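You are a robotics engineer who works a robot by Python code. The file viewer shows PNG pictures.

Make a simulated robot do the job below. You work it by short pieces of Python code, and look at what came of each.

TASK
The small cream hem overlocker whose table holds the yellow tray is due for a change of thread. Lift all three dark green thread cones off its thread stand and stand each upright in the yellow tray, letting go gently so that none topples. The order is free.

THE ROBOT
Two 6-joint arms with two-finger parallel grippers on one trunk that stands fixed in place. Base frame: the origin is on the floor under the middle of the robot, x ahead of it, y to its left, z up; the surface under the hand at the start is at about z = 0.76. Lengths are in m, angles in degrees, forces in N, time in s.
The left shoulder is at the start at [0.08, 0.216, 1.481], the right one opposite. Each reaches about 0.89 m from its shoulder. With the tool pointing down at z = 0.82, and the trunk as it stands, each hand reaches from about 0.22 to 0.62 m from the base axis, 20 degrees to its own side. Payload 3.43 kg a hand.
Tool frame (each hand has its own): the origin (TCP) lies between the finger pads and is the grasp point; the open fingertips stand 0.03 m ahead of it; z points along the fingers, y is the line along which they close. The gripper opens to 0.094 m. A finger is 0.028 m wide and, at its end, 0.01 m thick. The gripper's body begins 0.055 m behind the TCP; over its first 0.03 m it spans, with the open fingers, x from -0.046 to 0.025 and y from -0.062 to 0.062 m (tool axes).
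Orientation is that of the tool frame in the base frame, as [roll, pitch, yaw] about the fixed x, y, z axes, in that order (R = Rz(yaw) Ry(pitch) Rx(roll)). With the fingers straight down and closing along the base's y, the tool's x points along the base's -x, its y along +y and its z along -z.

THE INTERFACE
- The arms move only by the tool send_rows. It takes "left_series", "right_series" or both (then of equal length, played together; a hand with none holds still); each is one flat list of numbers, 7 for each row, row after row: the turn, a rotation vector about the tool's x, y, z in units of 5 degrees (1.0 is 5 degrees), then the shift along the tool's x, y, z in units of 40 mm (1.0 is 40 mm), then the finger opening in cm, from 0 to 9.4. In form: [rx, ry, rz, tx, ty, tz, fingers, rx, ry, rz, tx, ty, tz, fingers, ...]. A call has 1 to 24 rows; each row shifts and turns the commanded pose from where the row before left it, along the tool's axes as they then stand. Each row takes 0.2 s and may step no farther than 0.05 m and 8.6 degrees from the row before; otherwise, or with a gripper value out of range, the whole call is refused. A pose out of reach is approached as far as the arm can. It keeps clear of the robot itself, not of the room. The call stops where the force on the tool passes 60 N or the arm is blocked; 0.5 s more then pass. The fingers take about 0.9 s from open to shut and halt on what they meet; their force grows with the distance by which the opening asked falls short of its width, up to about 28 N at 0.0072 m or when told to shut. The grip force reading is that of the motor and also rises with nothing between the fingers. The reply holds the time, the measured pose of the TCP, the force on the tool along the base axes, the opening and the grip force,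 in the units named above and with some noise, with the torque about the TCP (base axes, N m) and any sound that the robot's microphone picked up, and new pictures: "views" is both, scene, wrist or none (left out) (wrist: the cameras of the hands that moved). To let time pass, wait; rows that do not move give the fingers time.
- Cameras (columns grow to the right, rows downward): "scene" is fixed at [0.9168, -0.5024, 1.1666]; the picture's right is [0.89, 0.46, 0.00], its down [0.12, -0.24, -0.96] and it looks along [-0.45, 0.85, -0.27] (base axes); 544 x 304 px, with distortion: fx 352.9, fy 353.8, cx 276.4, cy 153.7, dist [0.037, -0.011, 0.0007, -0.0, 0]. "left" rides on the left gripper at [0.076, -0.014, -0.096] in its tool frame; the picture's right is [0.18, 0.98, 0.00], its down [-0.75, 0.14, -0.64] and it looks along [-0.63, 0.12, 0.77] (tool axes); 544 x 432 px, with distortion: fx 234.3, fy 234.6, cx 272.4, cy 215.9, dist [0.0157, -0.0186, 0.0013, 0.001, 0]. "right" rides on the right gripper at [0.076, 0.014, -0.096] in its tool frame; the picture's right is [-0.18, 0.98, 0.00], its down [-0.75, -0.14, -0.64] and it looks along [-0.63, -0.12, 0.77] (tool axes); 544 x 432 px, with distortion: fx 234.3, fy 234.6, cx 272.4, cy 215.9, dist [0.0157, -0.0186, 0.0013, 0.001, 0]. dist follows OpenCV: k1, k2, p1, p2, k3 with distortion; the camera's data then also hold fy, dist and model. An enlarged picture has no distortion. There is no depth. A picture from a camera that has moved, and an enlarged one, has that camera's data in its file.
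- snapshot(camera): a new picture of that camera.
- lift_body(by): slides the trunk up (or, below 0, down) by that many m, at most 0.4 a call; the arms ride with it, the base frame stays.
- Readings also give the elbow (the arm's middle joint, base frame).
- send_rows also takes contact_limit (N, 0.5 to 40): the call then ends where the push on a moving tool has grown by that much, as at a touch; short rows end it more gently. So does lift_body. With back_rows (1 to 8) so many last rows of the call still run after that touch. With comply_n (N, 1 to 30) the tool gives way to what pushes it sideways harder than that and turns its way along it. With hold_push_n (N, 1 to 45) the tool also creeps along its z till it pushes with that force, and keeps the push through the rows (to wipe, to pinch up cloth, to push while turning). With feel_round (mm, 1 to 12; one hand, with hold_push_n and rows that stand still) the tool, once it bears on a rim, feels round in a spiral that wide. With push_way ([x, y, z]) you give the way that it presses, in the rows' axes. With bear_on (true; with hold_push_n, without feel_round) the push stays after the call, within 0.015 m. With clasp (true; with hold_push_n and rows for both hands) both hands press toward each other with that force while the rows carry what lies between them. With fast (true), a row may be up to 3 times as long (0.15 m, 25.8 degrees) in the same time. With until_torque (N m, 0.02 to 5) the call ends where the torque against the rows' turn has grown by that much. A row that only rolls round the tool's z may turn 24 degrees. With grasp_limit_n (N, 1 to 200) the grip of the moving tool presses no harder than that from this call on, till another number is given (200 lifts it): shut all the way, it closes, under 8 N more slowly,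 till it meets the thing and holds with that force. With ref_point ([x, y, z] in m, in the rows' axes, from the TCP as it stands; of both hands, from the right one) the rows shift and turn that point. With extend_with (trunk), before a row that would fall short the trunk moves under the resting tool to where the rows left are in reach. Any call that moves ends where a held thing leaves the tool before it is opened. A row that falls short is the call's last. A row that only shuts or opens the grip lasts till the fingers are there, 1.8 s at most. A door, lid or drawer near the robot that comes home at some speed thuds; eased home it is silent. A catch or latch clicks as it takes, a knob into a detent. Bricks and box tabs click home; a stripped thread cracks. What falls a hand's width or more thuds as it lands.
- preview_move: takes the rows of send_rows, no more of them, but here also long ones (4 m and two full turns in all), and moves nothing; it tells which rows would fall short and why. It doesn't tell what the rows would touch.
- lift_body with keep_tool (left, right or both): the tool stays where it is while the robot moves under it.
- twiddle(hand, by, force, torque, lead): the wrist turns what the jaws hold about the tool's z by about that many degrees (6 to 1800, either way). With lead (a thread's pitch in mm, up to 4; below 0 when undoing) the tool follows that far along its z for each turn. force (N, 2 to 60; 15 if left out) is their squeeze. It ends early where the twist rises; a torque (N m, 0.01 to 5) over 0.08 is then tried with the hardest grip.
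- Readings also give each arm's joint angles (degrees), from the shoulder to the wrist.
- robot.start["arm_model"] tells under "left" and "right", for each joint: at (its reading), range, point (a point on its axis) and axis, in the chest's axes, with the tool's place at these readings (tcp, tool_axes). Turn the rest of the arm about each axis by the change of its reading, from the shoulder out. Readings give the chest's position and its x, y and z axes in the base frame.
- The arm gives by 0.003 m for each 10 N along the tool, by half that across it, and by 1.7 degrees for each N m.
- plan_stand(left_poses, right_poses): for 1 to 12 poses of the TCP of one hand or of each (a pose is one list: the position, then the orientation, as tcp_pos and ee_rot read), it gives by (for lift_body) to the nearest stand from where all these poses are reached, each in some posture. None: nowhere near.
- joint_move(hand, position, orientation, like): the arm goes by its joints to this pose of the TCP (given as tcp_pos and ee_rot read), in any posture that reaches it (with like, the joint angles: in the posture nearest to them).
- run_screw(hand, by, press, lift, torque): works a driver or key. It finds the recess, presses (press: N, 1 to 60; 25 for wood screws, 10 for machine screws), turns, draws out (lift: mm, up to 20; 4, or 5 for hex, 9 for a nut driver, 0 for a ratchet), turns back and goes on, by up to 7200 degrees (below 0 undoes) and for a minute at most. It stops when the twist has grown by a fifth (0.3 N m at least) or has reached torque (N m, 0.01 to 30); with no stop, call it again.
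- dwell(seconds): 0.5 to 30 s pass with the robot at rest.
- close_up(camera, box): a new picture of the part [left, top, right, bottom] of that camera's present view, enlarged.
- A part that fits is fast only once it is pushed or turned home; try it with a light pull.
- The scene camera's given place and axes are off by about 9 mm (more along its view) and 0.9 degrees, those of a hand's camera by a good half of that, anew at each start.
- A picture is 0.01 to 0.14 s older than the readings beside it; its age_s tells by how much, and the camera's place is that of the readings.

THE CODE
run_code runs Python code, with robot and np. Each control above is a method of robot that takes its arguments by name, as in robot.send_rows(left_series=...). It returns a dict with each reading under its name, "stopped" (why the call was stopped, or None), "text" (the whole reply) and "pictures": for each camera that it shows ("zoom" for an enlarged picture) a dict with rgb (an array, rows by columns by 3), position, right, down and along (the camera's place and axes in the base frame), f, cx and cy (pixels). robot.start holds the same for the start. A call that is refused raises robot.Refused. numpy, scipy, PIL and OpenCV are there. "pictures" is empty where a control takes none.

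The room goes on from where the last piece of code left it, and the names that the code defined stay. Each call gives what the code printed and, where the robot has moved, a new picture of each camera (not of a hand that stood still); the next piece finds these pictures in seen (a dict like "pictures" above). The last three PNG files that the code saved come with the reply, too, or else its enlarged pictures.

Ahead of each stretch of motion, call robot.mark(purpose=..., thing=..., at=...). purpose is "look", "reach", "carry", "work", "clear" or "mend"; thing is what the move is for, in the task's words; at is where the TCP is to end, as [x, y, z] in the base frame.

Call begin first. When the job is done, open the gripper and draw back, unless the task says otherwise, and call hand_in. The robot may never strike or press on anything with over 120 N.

Request:
begin()

```text
The code runs in /workdir/runs/start0.
time: 0.0
left_tcp_pos: [0.5545, 0.365, 1.0643]
left_ee_rot: [-180.0, 0.0, 179.9]
left_contact_force: [0.4, -0.3, 0.4]
left_torque: [0.01, -0.02, 0.04]
left_gripper_width: 0.0941
left_grasp_force: 0.1
left_joint angles: [17.5, 26.0, 0.0, 88.8, 0.0, -114.8, -17.5]
left_elbow: [0.2658, 0.2718, 1.1729]
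right_tcp_pos: [0.5668, -0.0643, 1.066]
right_ee_rot: [-179.9, 0.0, 179.9]
right_contact_force: [0.4, 0.5, 0.3]
right_torque: [-0.02, -0.02, -0.03]
right_gripper_width: 0.094
right_grasp_force: 0.1
right_joint angles: [-17.3, 28.0, 0.0, 85.5, 0.0, -113.5, 17.3]
right_elbow: [0.2732, -0.1578, 1.1769]
trunk travel left (down, up): [-0.812, 0.028]
chest position: [0.0001, 0.0, 1.4813]
chest axes: [[1.0, 0.0, -0.0003], [0.0, 1.0, -0.0001], [0.0003, 0.0001, 1.0]]
at 0 s; pictures: scene, right, left
```

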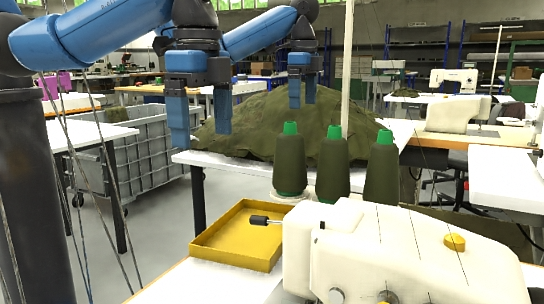

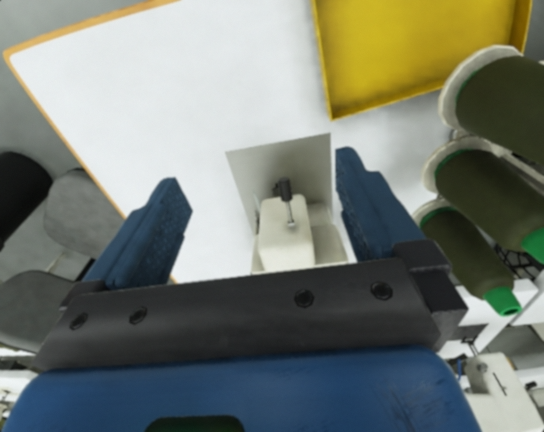

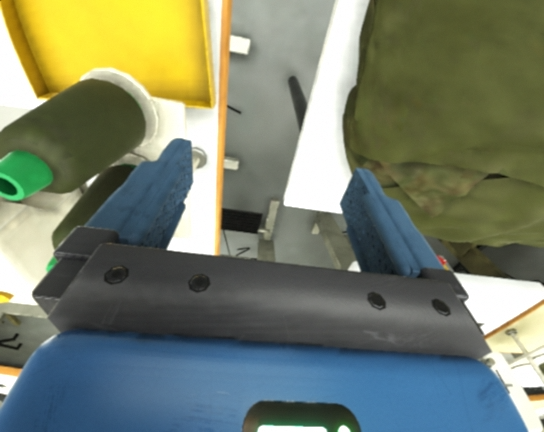

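```python
import numpy as np, cv2
from PIL import Image
print(robot.start.keys())
for k,v in robot.start['pictures'].items():
    print(k,{a:b for a,b in v.items() if a!='rgb'})
print(robot.start['arm_model'])
r=robot.close_up(camera='scene',box=[240,90,440,240])
print(r['text'])
z1=r['pictures']['zoom']
print({a:b for a,b in z1.items() if a!='rgb'}, z1['rgb'].shape)
r=robot.close_up(camera='scene',box=[160,170,360,304])
z2=r['pictures']['zoom']
r=robot.close_up(camera='scene',box=[200,0,480,160])
z3=r['pictures']['zoom']
```

```text
dict_keys(['stopped', 'text', 'time', 'left_tcp_pos', 'left_ee_rot', 'left_contact_force', 'left_torque', 'left_gripper_width', 'left_grasp_force', 'left_joint angles', 'left_elbow', 'right_tcp_pos', 'right_ee_rot', 'right_contact_force', 'right_torque', 'right_gripper_width', 'right_grasp_force', 'right_joint angles', 'right_elbow', 'trunk travel left (down, up)', 'chest position', 'chest axes', 'pictures', 'arm_model'])
scene {'position': array([ 0.9168, -0.5024,  1.1666]), 'right': array([0.8867, 0.4623, 0.    ]), 'down': array([ 0.1235, -0.2368, -0.9637]), 'along': array([-0.4455,  0.8545, -0.2671]), 'f': 352.9, 'cx': 276.4, 'cy': 153.7, 'fy': 353.8, 'dist': array([ 0.037 , -0.011 ,  0.0007, -0.    ,  0.    ]), 'model': 'radial', 'age_s': 0.116}
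right {'position': array([ 0.4894, -0.0503,  1.163 ]), 'right': array([ 1.833e-01,  9.831e-01, -1.000e-04]), 'down': array([ 0.7537, -0.1404,  0.6421]), 'along': array([ 0.6312, -0.1178, -0.7666]), 'f': 234.3, 'cx': 272.4, 'cy': 215.9, 'fy': 234.6, 'dist': array([ 0.0157, -0.0186,  0.0013,  0.001 ,  0.    ]), 'model': 'radial', 'age_s': 0.104}
left {'position': array([0.4781, 0.351 , 1.1622]), 'right': array([-1.849e-01,  9.828e-01, -1.000e-04]), 'down': array([0.7535, 0.1418, 0.642 ]), 'along': array([ 0.6309,  0.1186, -0.7668]), 'f': 234.3, 'cx': 272.4, 'cy': 215.9, 'fy': 234.6, 'dist': array([ 0.0157, -0.0186,  0.0013,  0.001 ,  0.    ]), 'model': 'radial', 'age_s': 0.096}
{'left': {'at': [17.5, 26.04, 0.0, 88.76, 0.0, -114.8, -17.49], 'range': [[-107.0, 107.0], [-66.0, 124.0], [0.0, 0.0], [2.0, 147.0], [-164.0, 164.0], [-115.0, 115.0], [-172.0, 172.0]], 'point': [[0.0796, 0.2155, 0.1021], [0.0796, 0.2155, 0.0002], [0.1251, 0.2299, -0.0974], [0.2631, 0.2734, -0.3091], [0.3659, 0.3058, -0.3001], [0.5529, 0.3647, -0.2094], [0.5529, 0.3647, -0.2794]], 'axis': [[-0.0003, -0.0001, 1.0], [0.3006, -0.9537, 0.0], [0.0, 0.0, 0.0], [0.3006, -0.9537, 0.0], [-0.8657, -0.2729, -0.4196], [0.3006, -0.9537, 0.0], [-0.0003, -0.0001, 1.0]], 'slides': [False, False, False, False, False, False, False], 'tcp': [0.5529, 0.3647, -0.4144], 'tool_axes': [[-1.0, -0.0001, -0.0003], [-0.0001, 1.0, 0.0001], [0.0003, 0.0001, -1.0]]}, 'right': {'at': [-17.29, 28.02, 0.0, 85.49, 0.0, -113.52, 17.28], 'range': [[-107.0, 107.0], [-66.0, 124.0], [0.0, 0.0], [2.0, 147.0], [-164.0, 164.0], [-115.0, 115.0], [-172.0, 172.0]], 'point': [[0.0796, -0.2157, 0.1021], [0.0796, -0.2157, 0.0002], [0.1284, -0.2005, -0.0958], [0.2734, -0.1554, -0.3023], [0.3765, -0.1233, -0.2957], [0.5656, -0.0645, -0.2095], [0.5656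, -0.0645, -0.2795]], 'axis': [[0.0003, 0.0001, -1.0], [0.2972, -0.9548, 0.0], [0.0, 0.0, 0.0], [0.2972, -0.9548, 0.0], [0.8754, 0.2725, 0.3992], [0.2971, -0.9548, 0.0001], [0.0002, 0.0, -1.0]], 'slides': [False, False, False, False, False, False, False], 'tcp': [0.5656, -0.0645, -0.4145], 'tool_axes': [[-1.0, 0.0, -0.0002], [0.0, 1.0, 0.0], [0.0002, 0.0, -1.0]]}}
2.06 times; it has an f, cx and cy of its own
{'position': array([ 0.9168, -0.5024,  1.1666]), 'right': array([0.8867, 0.4623, 0.    ]), 'down': array([ 0.1235, -0.2368, -0.9637]), 'along': array([-0.4455,  0.8545, -0.2671]), 'f': 726.2, 'cx': 142.2, 'cy': 130.5, 'age_s': 0.116} (307, 544, 3)
at 0 s; pictures: 002_zoom.png, 003_zoom.png, 004_zoom.png
```

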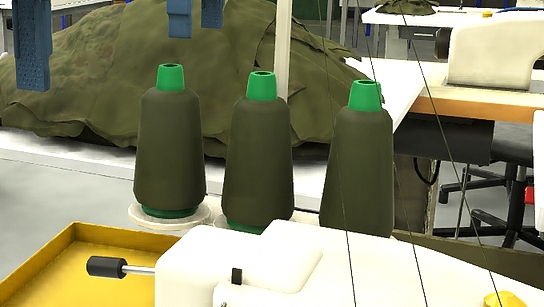

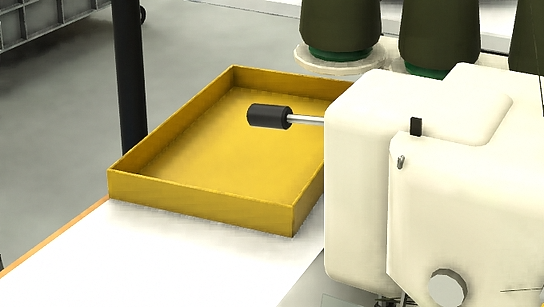

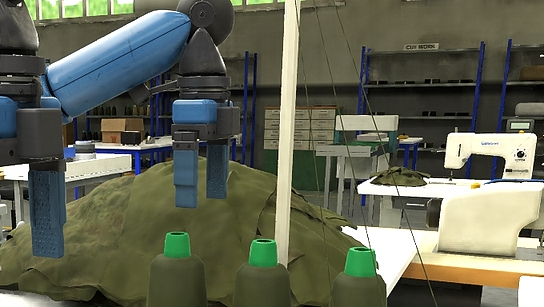

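```python
import os
S=robot.start['pictures']
def save(pic,name,scale=2,grid=True):
    im=pic['rgb'] if isinstance(pic,dict) else pic
    im=cv2.resize(np.ascontiguousarray(im),None,fx=scale,fy=scale,interpolation=cv2.INTER_CUBIC)
    if grid:
        h,w=im.shape[:2]
        for x in range(0,int(w/scale),50):
            X=int((x+.5)*scale); cv2.line(im,(X,0),(X,8),(255,0,0),1); cv2.putText(im,str(x),(X+2,18),0,0.4,(255,0,0),1)
        for y in range(50,int(h/scale),50):
            Y=int((y+.5)*scale); cv2.line(im,(0,Y),(8,Y),(255,0,0),1); cv2.putText(im,str(y),(10,Y+4),0,0.4,(255,0,0),1)
    Image.fromarray(im).save(name)
for c in ['scene','right','left']:
    p=robot.snapshot(camera=c)['pictures'][c]
    S[c+'2']=p
    save(p,c+'_big.png',3 if c=='scene' else 2.5)
```

```text
at 0 s; pictures: scene_big.png, right_big.png, left_big.png
```

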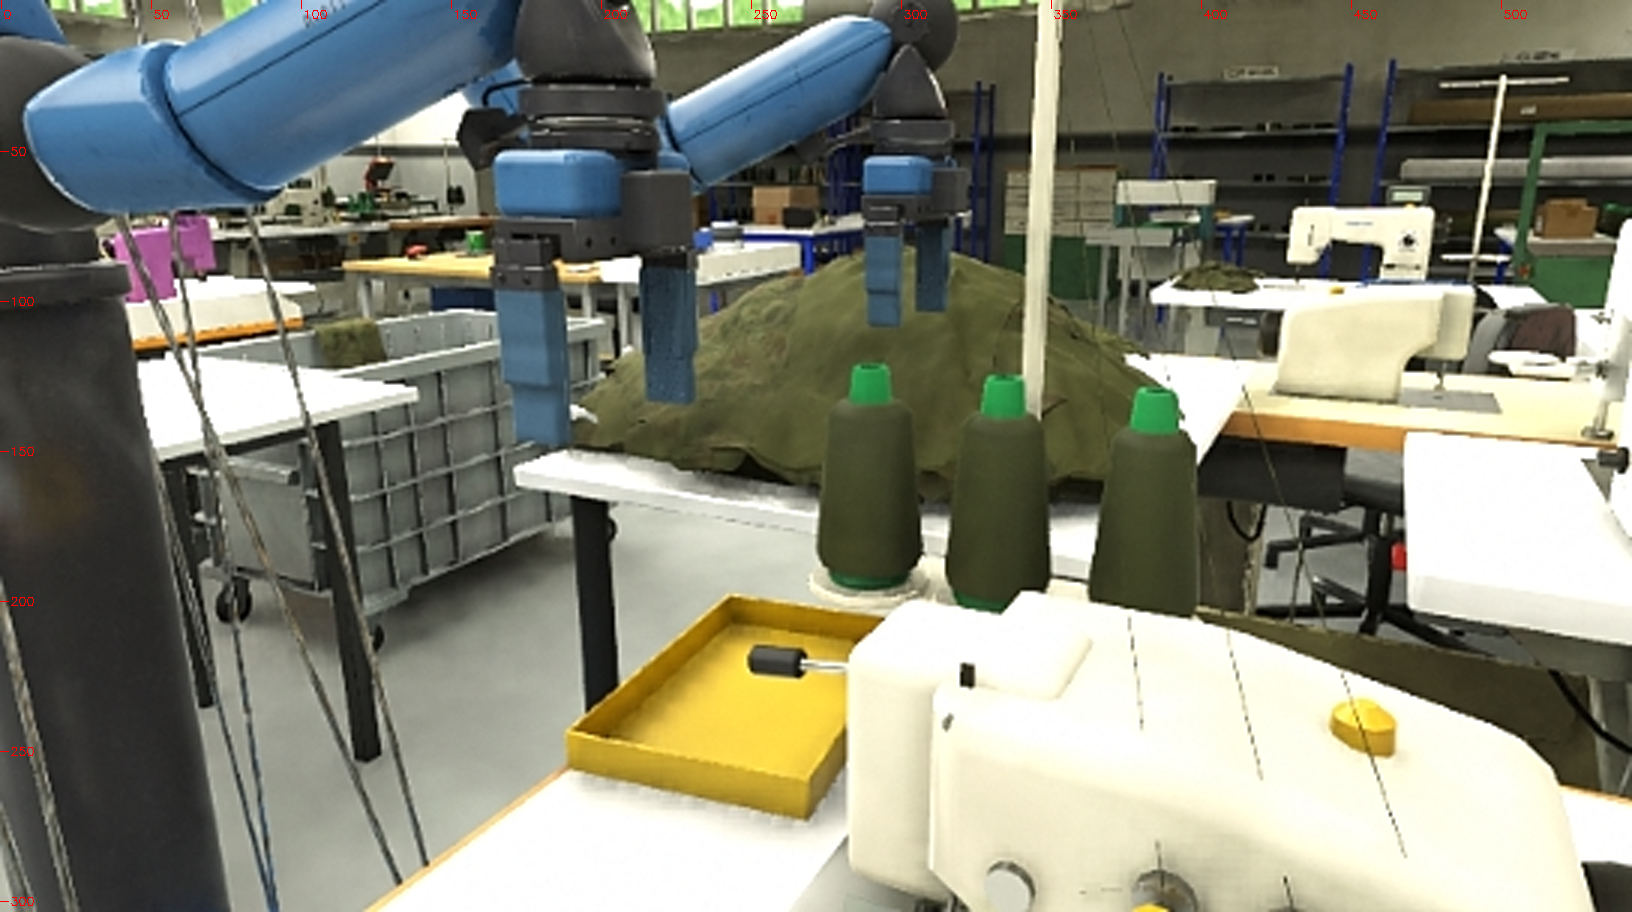

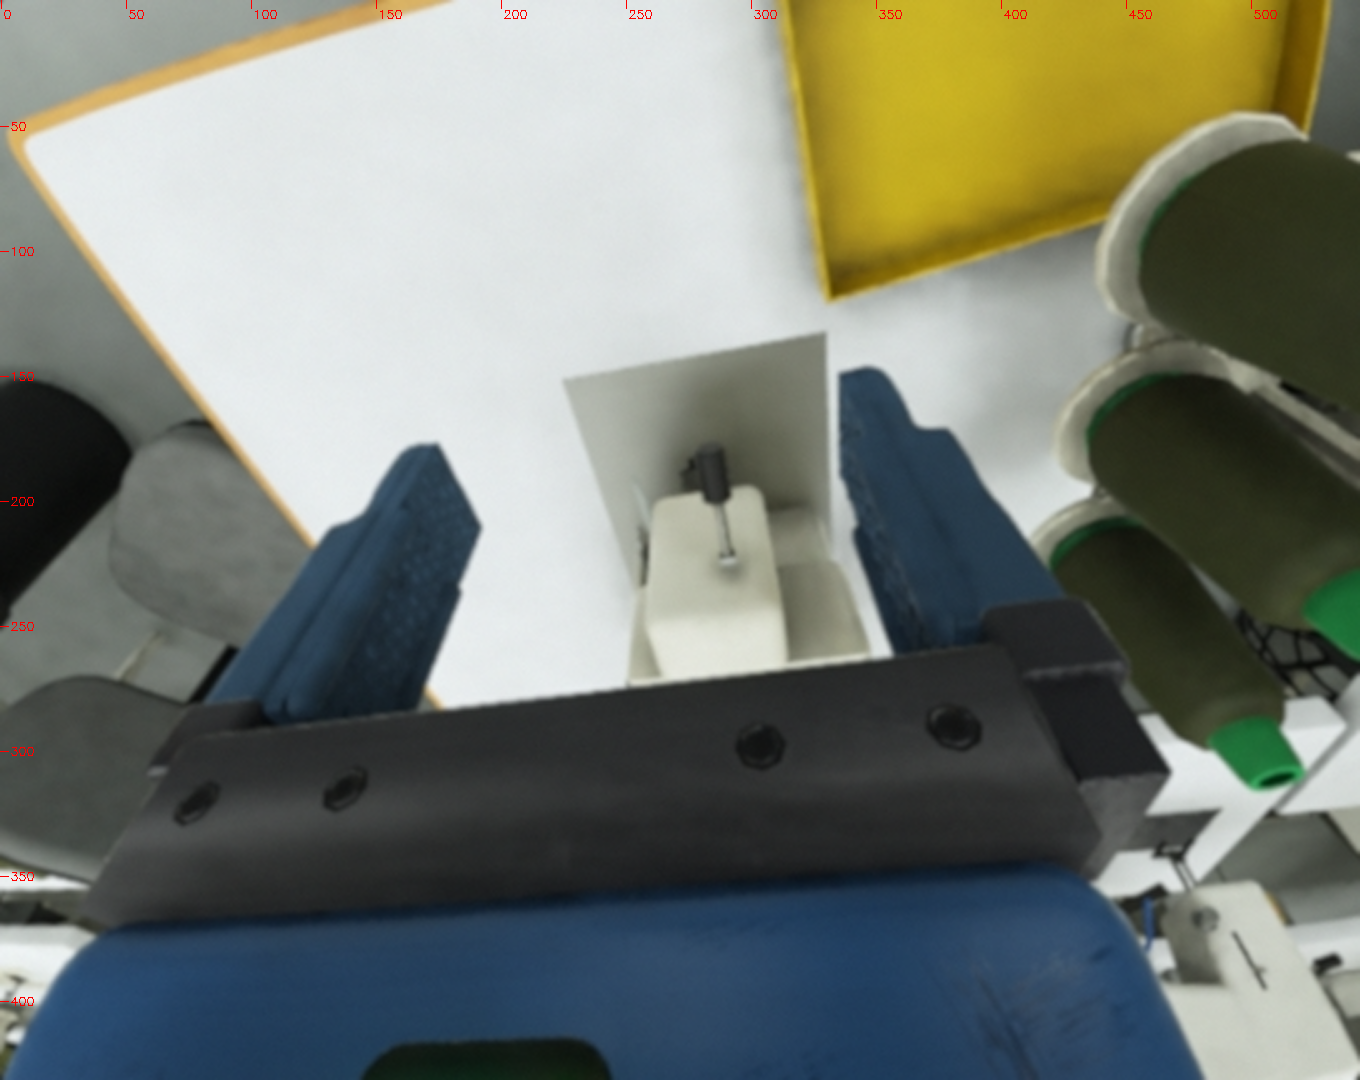

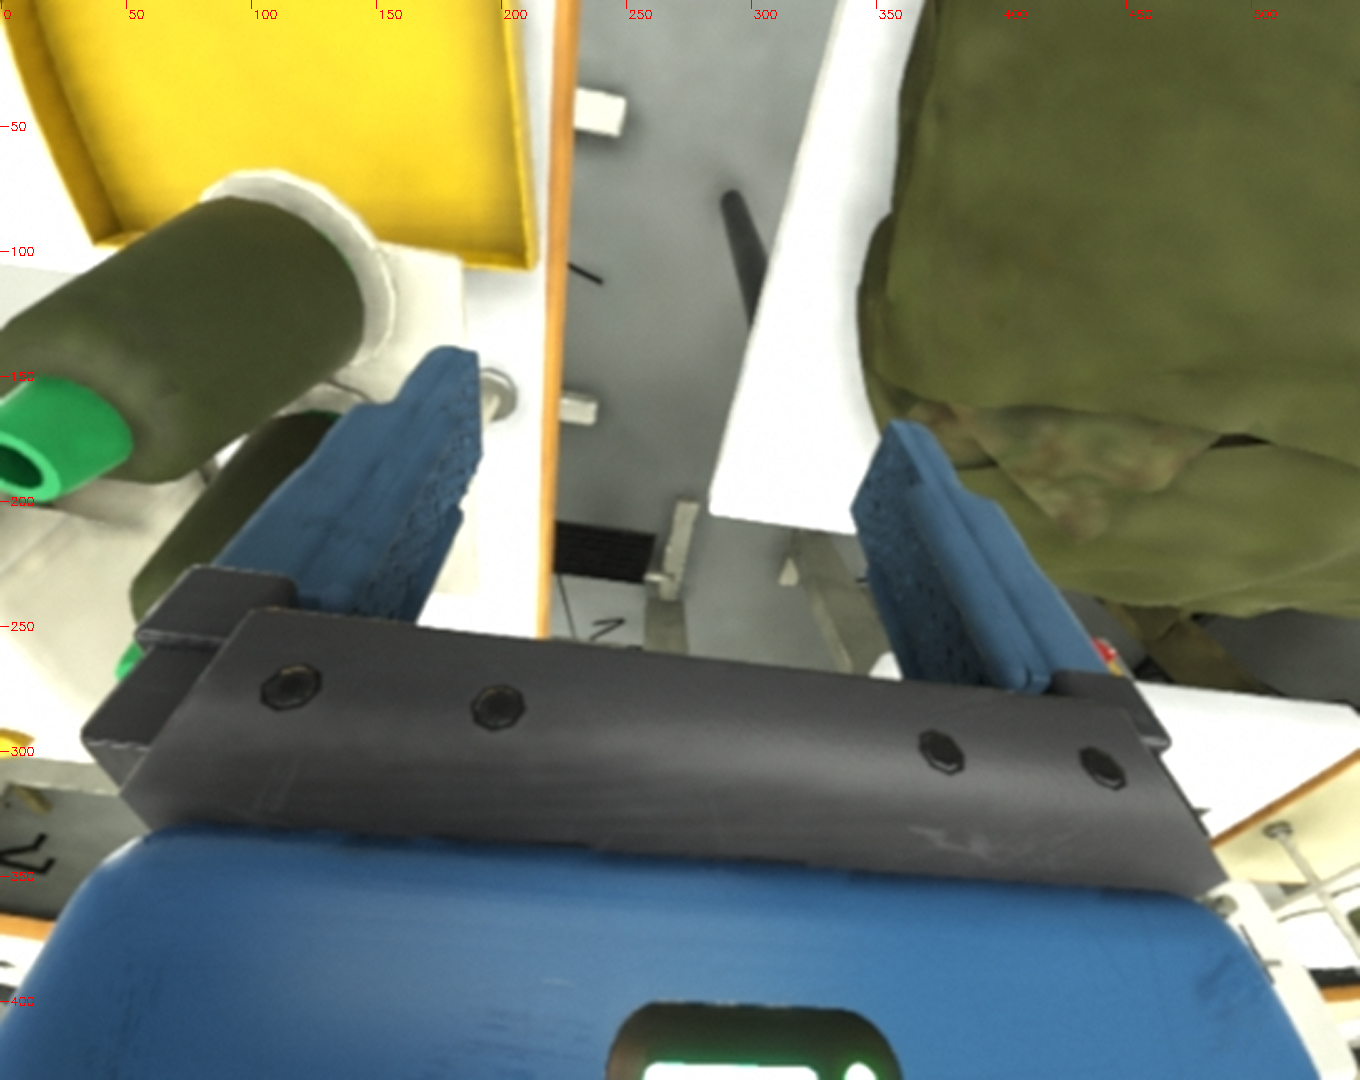

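```python
def ray(p,uv):
    K=np.array([[p['f'],0,p['cx']],[0,p.get('fy',p['f']),p['cy']],[0,0,1]])
    d=p.get('dist',None)
    n=cv2.undistortPoints(np.array([[uv]],float),K,None if d is None else np.array(d,float))[0,0]
    v=n[0]*np.array(p['right'])+n[1]*np.array(p['down'])+np.array(p['along'])
    return np.array(p['position'],float),v/np.linalg.norm(v)
def proj(p,X):
    X=np.atleast_2d(X)-np.array(p['position'])
    c=np.c_[X@p['right'],X@p['down'],X@p['along']]
    K=np.array([[p['f'],0,p['cx']],[0,p.get('fy',p['f']),p['cy']],[0,0,1]])
    d=p.get('dist',None)
    return cv2.projectPoints(c,np.zeros(3),np.zeros(3),K,np.zeros(5) if d is None else np.array(d,float))[0][:,0]
def tri(*rs):
    A=np.zeros((3,3));b=np.zeros(3)
    for o,d in rs:
        M=np.eye(3)-np.outer(d,d);A+=M;b+=M@o
    X=np.linalg.solve(A,b)
    return X.round(4),[round(float(np.linalg.norm(np.cross(X-o,d))),4) for o,d in rs]
def atz(r,z):
    o,d=r; return (o+d*(z-o[2])/d[2]).round(4)
sc=lambda u,v: ray(S['scene'],(u/3-.5,v/3-.5))
ri=lambda u,v: ray(S['right'],(u/2.5-.5,v/2.5-.5))
le=lambda u,v: ray(S['left'],(u/2.5-.5,v/2.5-.5))
print('c1',tri(sc(870.5,367),le(14,467)))
print('c3',tri(sc(1156,391),ri(1276,778)))
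print('tray +x-y',tri(sc(808,783),ri(829,300),le(95,245)),tri(ri(829,300),le(95,245)))
for z in (1.03,1.04,1.05): print(z,[atz(sc(*p),z) for p in [(870.5,367),(1004,378),(1156,391)]])
for z in (0.78,0.79): print(z,[atz(sc(*p),z) for p in [(567,731),(808,783),(729,595)]],atz(le(535,268),z),atz(le(95,245),z),atz(ri(829,300),z))
print([atz(sc(*p),0.76) for p in [(569,767),(807,819)]])
print('mast foot',atz(le(492,395),.765))
# fingers in the scene pic
for h in ['left','right']:
    t=np.array(robot.start[h+'_tcp_pos'])
    for s in (-1,1):
        print(h,s,(proj(S['scene'],t+[0,s*0.052,-0.03])+.5)*3)
r=robot.close_up(camera='scene',box=[260,110,360,210]);za=r['pictures']['zoom']
r=robot.close_up(camera='scene',box=[320,60,440,160]);zb=r['pictures']['zoom']
r=robot.close_up(camera='scene',box=[320,0,440,70]);zc=r['pictures']['zoom']
save(za,'za.png',2.5);save(zb,'zb.png',2.5);save(zc,'zc.png',2.5)
```

```text
c1 (array([0.5931, 0.1866, 1.0283]), [0.0026, 0.0026])
c3 (array([0.7941, 0.1739, 1.0285]), [0.003, 0.003])
tray +x-y (array([0.6258, 0.0211, 0.7862]), [0.0029, 0.0039, 0.0019]) (array([0.6273, 0.0187, 0.7804]), [0.0012, 0.0012])
1.03 [array([0.5961, 0.1743, 1.03  ]), array([0.6941, 0.1786, 1.03  ]), array([0.7937, 0.1811, 1.03  ])]
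1.04 [array([0.6196, 0.1247, 1.04  ]), array([0.7104, 0.1287, 1.04  ]), array([0.8027, 0.1311, 1.04  ])]
1.05 [array([0.6431, 0.0752, 1.05  ]), array([0.7267, 0.0789, 1.05  ]), array([0.8117, 0.081 , 1.05  ])]
0.78 [array([0.4356, 0.0138, 0.78  ]), array([0.6202, 0.0345, 0.78  ]), array([0.4024, 0.2771, 0.78  ])] [0.5953 0.2813 0.78  ] [0.6287 0.018  0.78  ] [0.6261 0.0186 0.78  ]
0.79 [array([4.48e-01, 4.00e-04, 7.90e-01]), array([0.6278, 0.0206, 0.79  ]), array([0.4157, 0.2569, 0.79  ])] [0.5923 0.2831 0.79  ] [0.6248 0.0267 0.79  ] [0.6225 0.0168 0.79  ]
[array([0.4454, 0.0028, 0.76  ]), array([0.6242, 0.0256, 0.76  ])]
mast foot [0.6939 0.2499 0.765 ]
left -1 [[896.74287589 331.47851328]]
left 1 [[942.65322315 316.67185069]]
right -1 [[562.01303001 444.68112808]]
right 1 [[685.10630057 404.38228349]]
at 0 s; pictures: za.png, zb.png, zc.png
```

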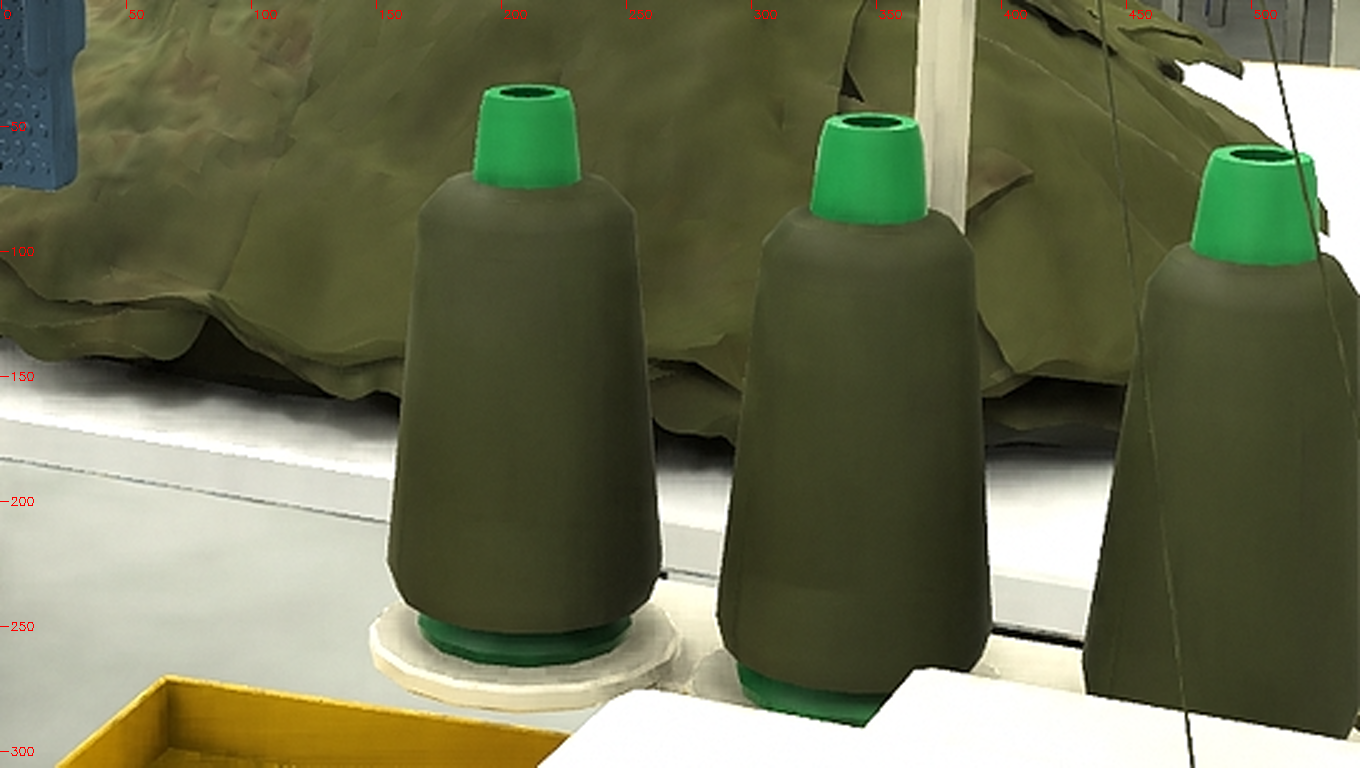

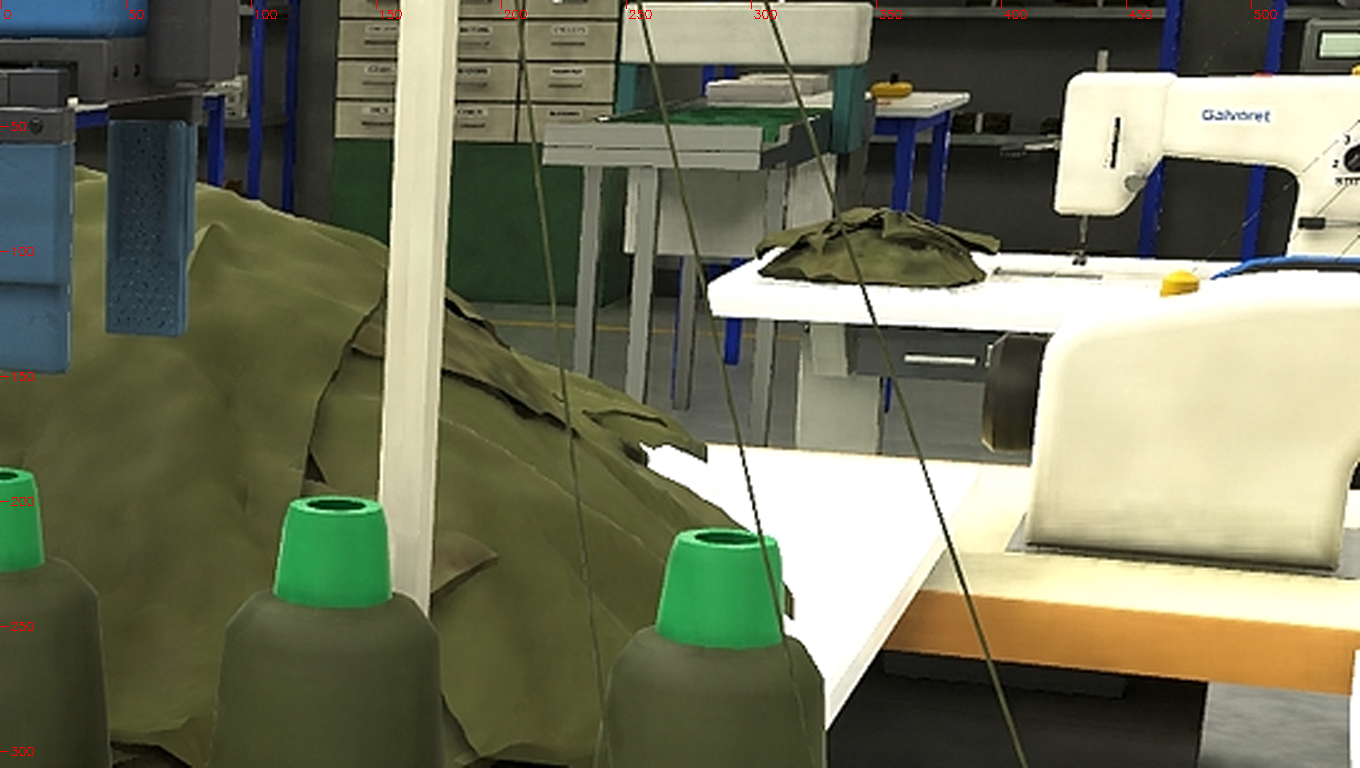

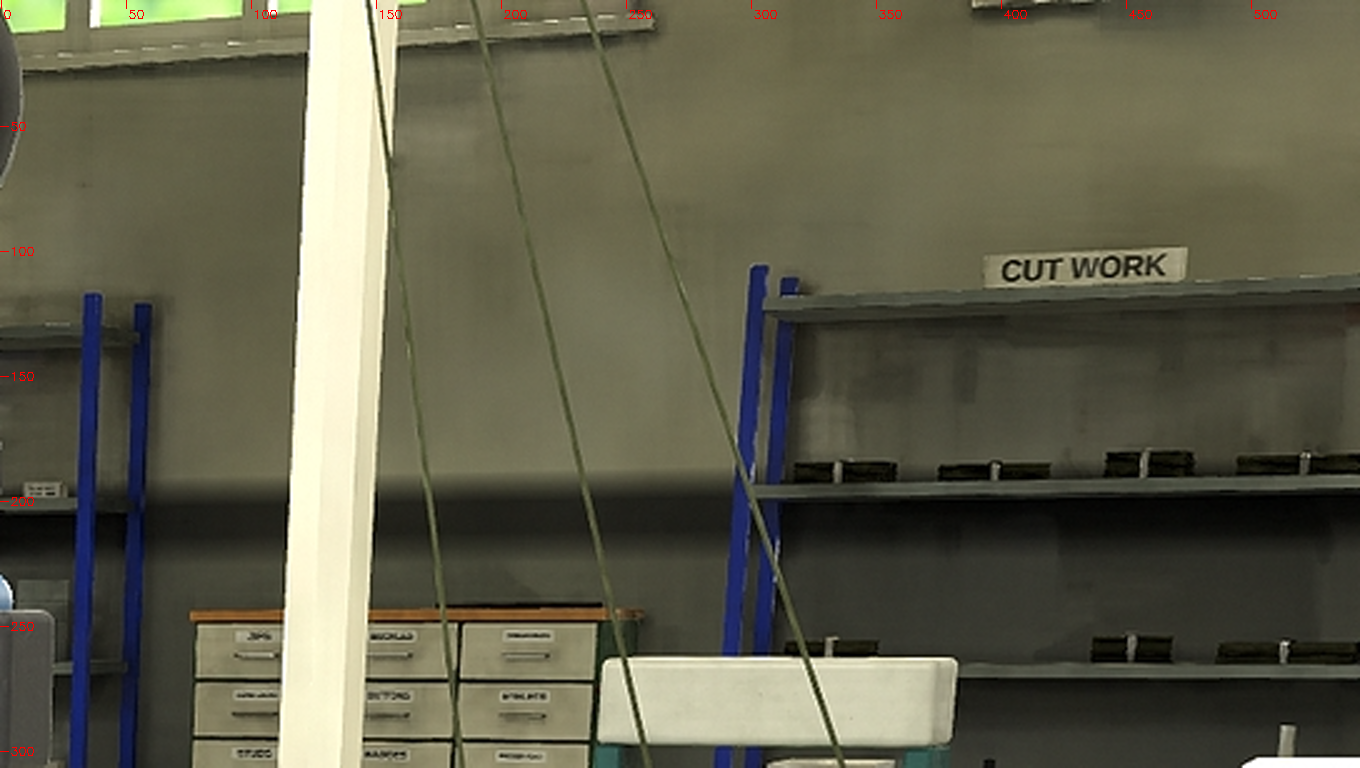

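```python
Z={}
def zoom(name,cam,box,scale=2.5):
    p=robot.close_up(camera=cam,box=box)['pictures']['zoom']; p['cam']=cam; p['scale']=scale; Z[name]=p
    save(p,name+'.png',scale,False); print(name,p['f'],p['cx'],p['cy'],p['rgb'].shape, p['along'])
    return p
for n,p in (('za',za),('zb',zb),('zc',zc)):
    p['cam']='scene';p['scale']=2.5;Z[n]=p
zoom('sf','scene',[155,95,245,155])
zoom('sl','scene',[270,65,340,115])
zoom('st','scene',[180,190,300,280])
```

```text
sf 1813.4 663.1 300.5 (307, 544, 3) [-0.4455  0.8545 -0.2671]
sl 2178.4 95.6 545.0 (307, 544, 3) [-0.4455  0.8545 -0.2671]
st 1214.4 396.7 -124.2 (307, 544, 3) [-0.4455  0.8545 -0.2671]
at 0 s; pictures: sf.png, sl.png, st.png
```

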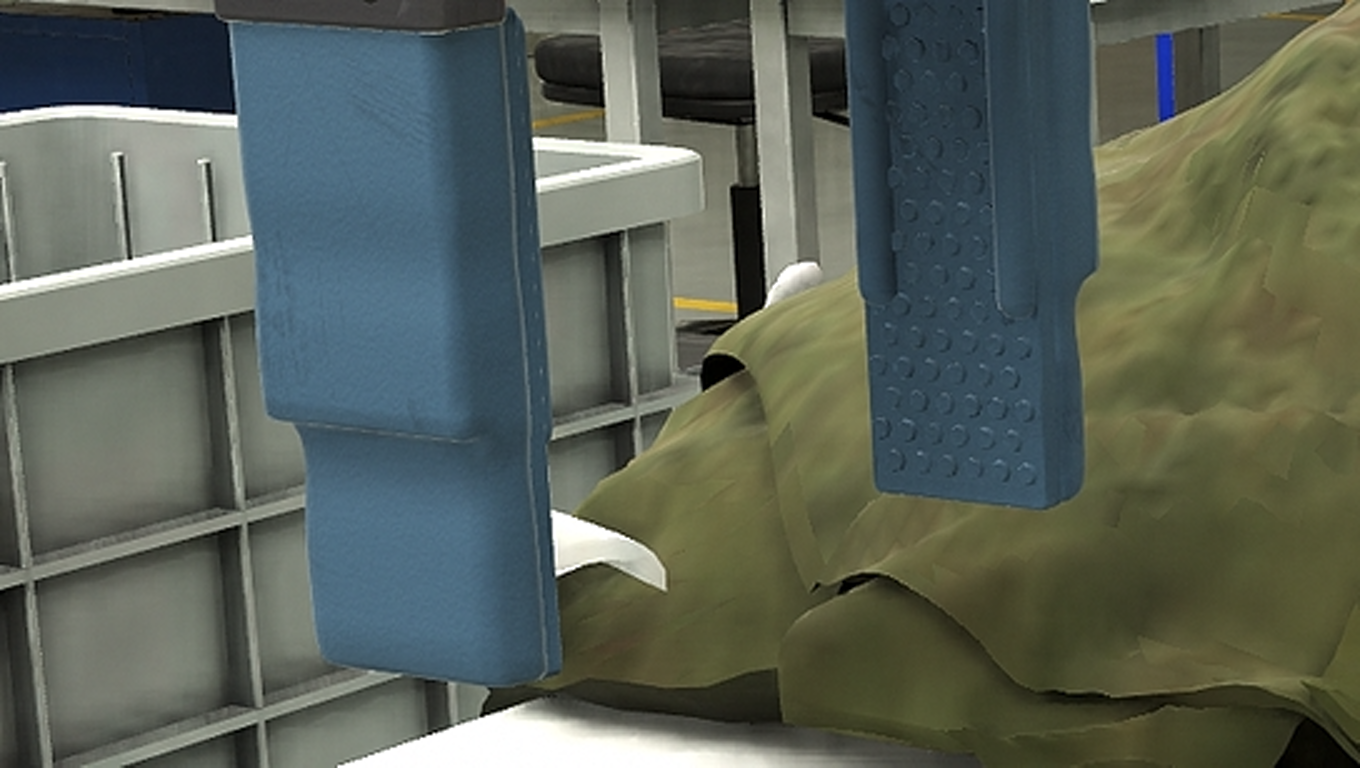

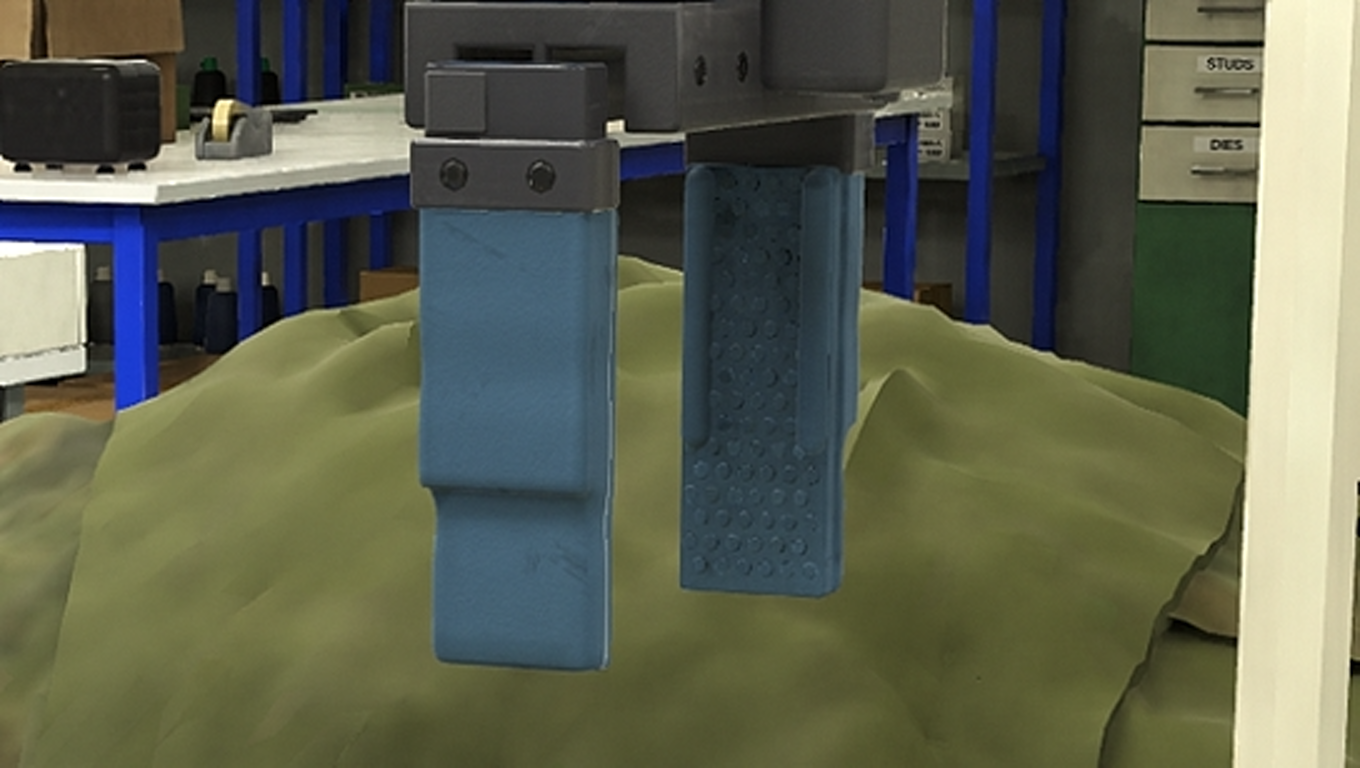

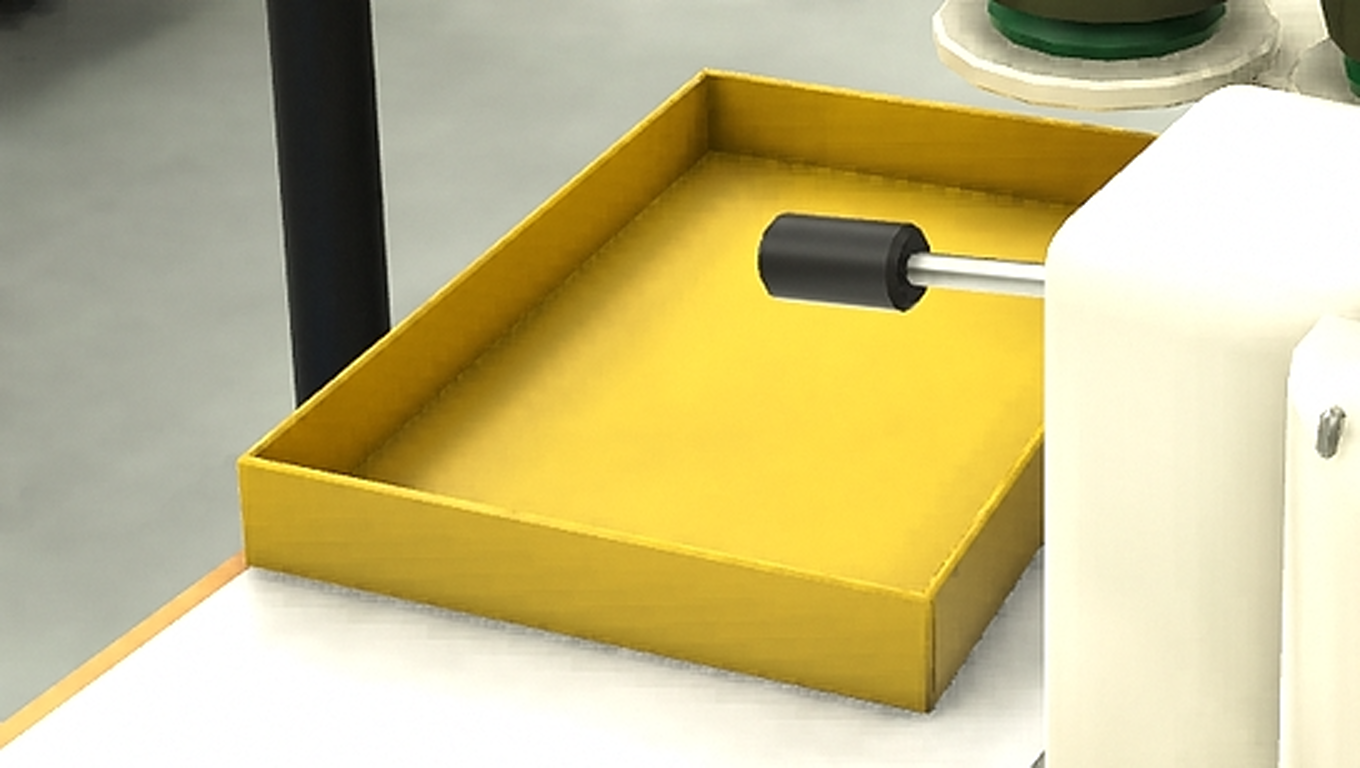

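```python
zoom('l1','left',[120,85,240,205],2)
zoom('l2','left',[310,150,410,250],2)
zoom('l3','left',[0,60,170,215],2)
```

```text
l1 848.2 607.1 474.5 (435, 544, 3) [ 0.6309  0.1186 -0.7668]
l2 1022.3 -108.7 286.9 (435, 544, 3) [ 0.6309  0.1186 -0.7668]
l3 626.2 790.7 437.7 (435, 544, 3) [ 0.6309  0.1186 -0.7668]
at 0 s; pictures: l1.png, l2.png, l3.png
```

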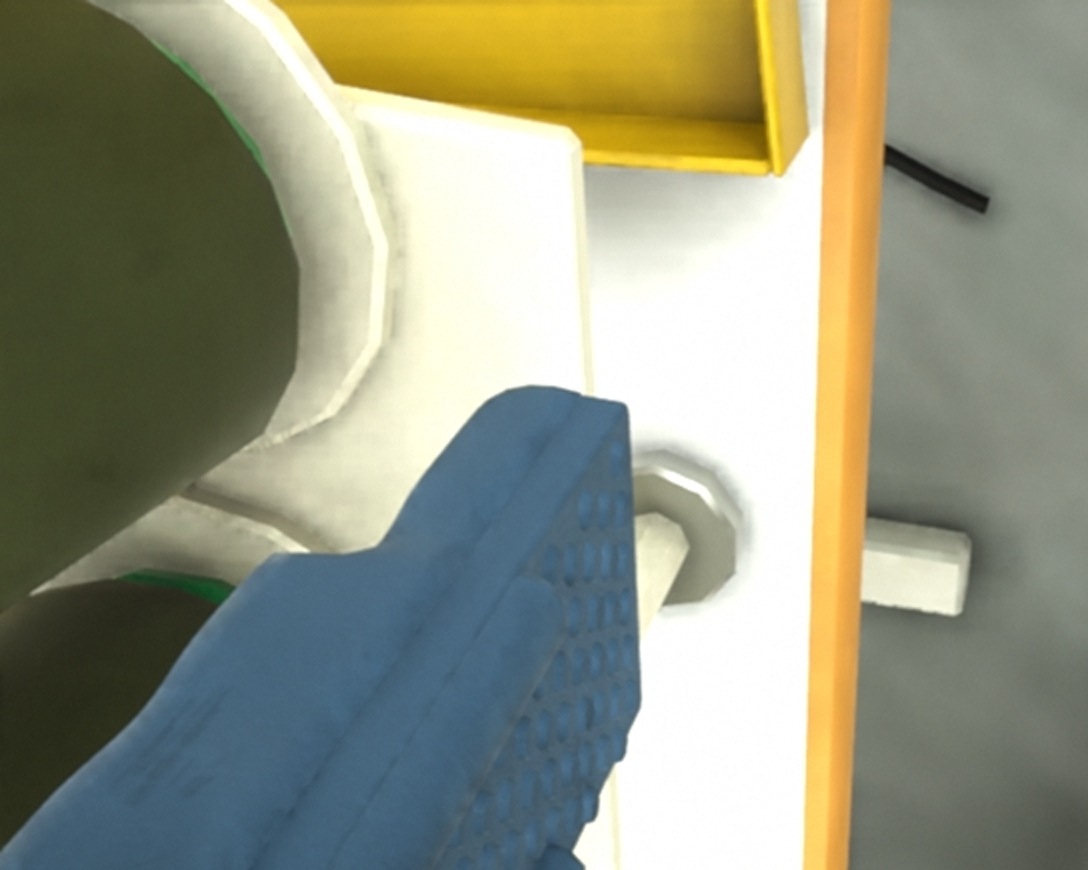

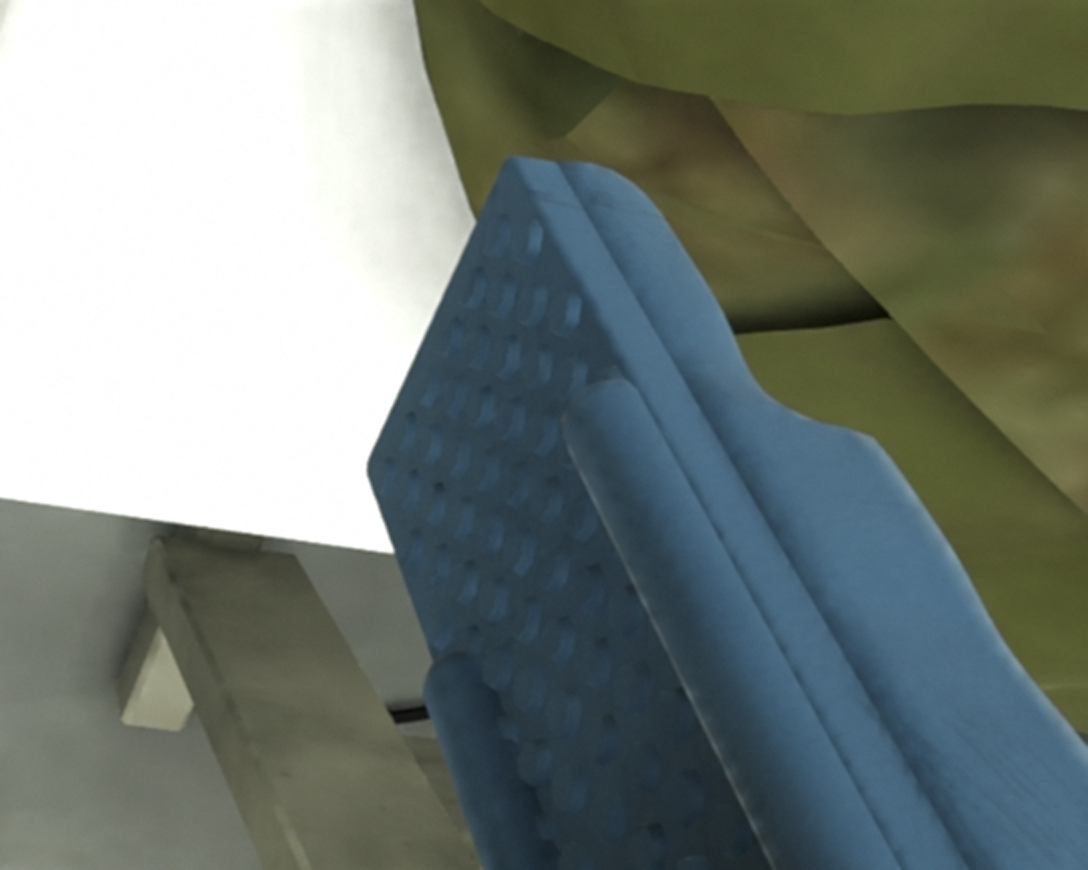

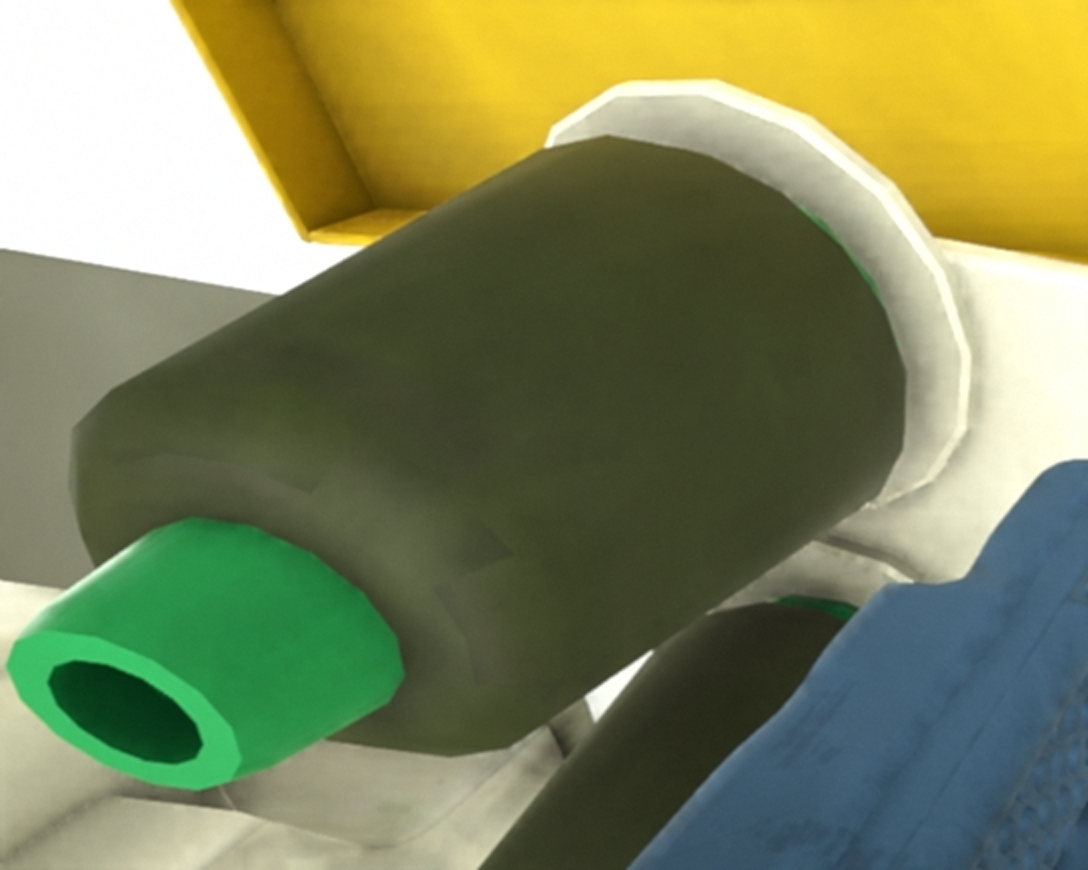

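```python
zoom('r1','right',[140,100,380,260],2)
zoom('r2','right',[400,30,544,230],2)
zoom('r3','right',[400,190,544,330],2)
```

```text
r1 531.9 300.6 299.1 (435, 544, 3) [ 0.6312 -0.1178 -0.7666]
r2 482.6 -82.0 406.4 (435, 544, 3) [ 0.6312 -0.1178 -0.7666]
r3 715.8 -344.6 81.3 (435, 544, 3) [ 0.6312 -0.1178 -0.7666]
at 0 s; pictures: r1.png, r2.png, r3.png
```

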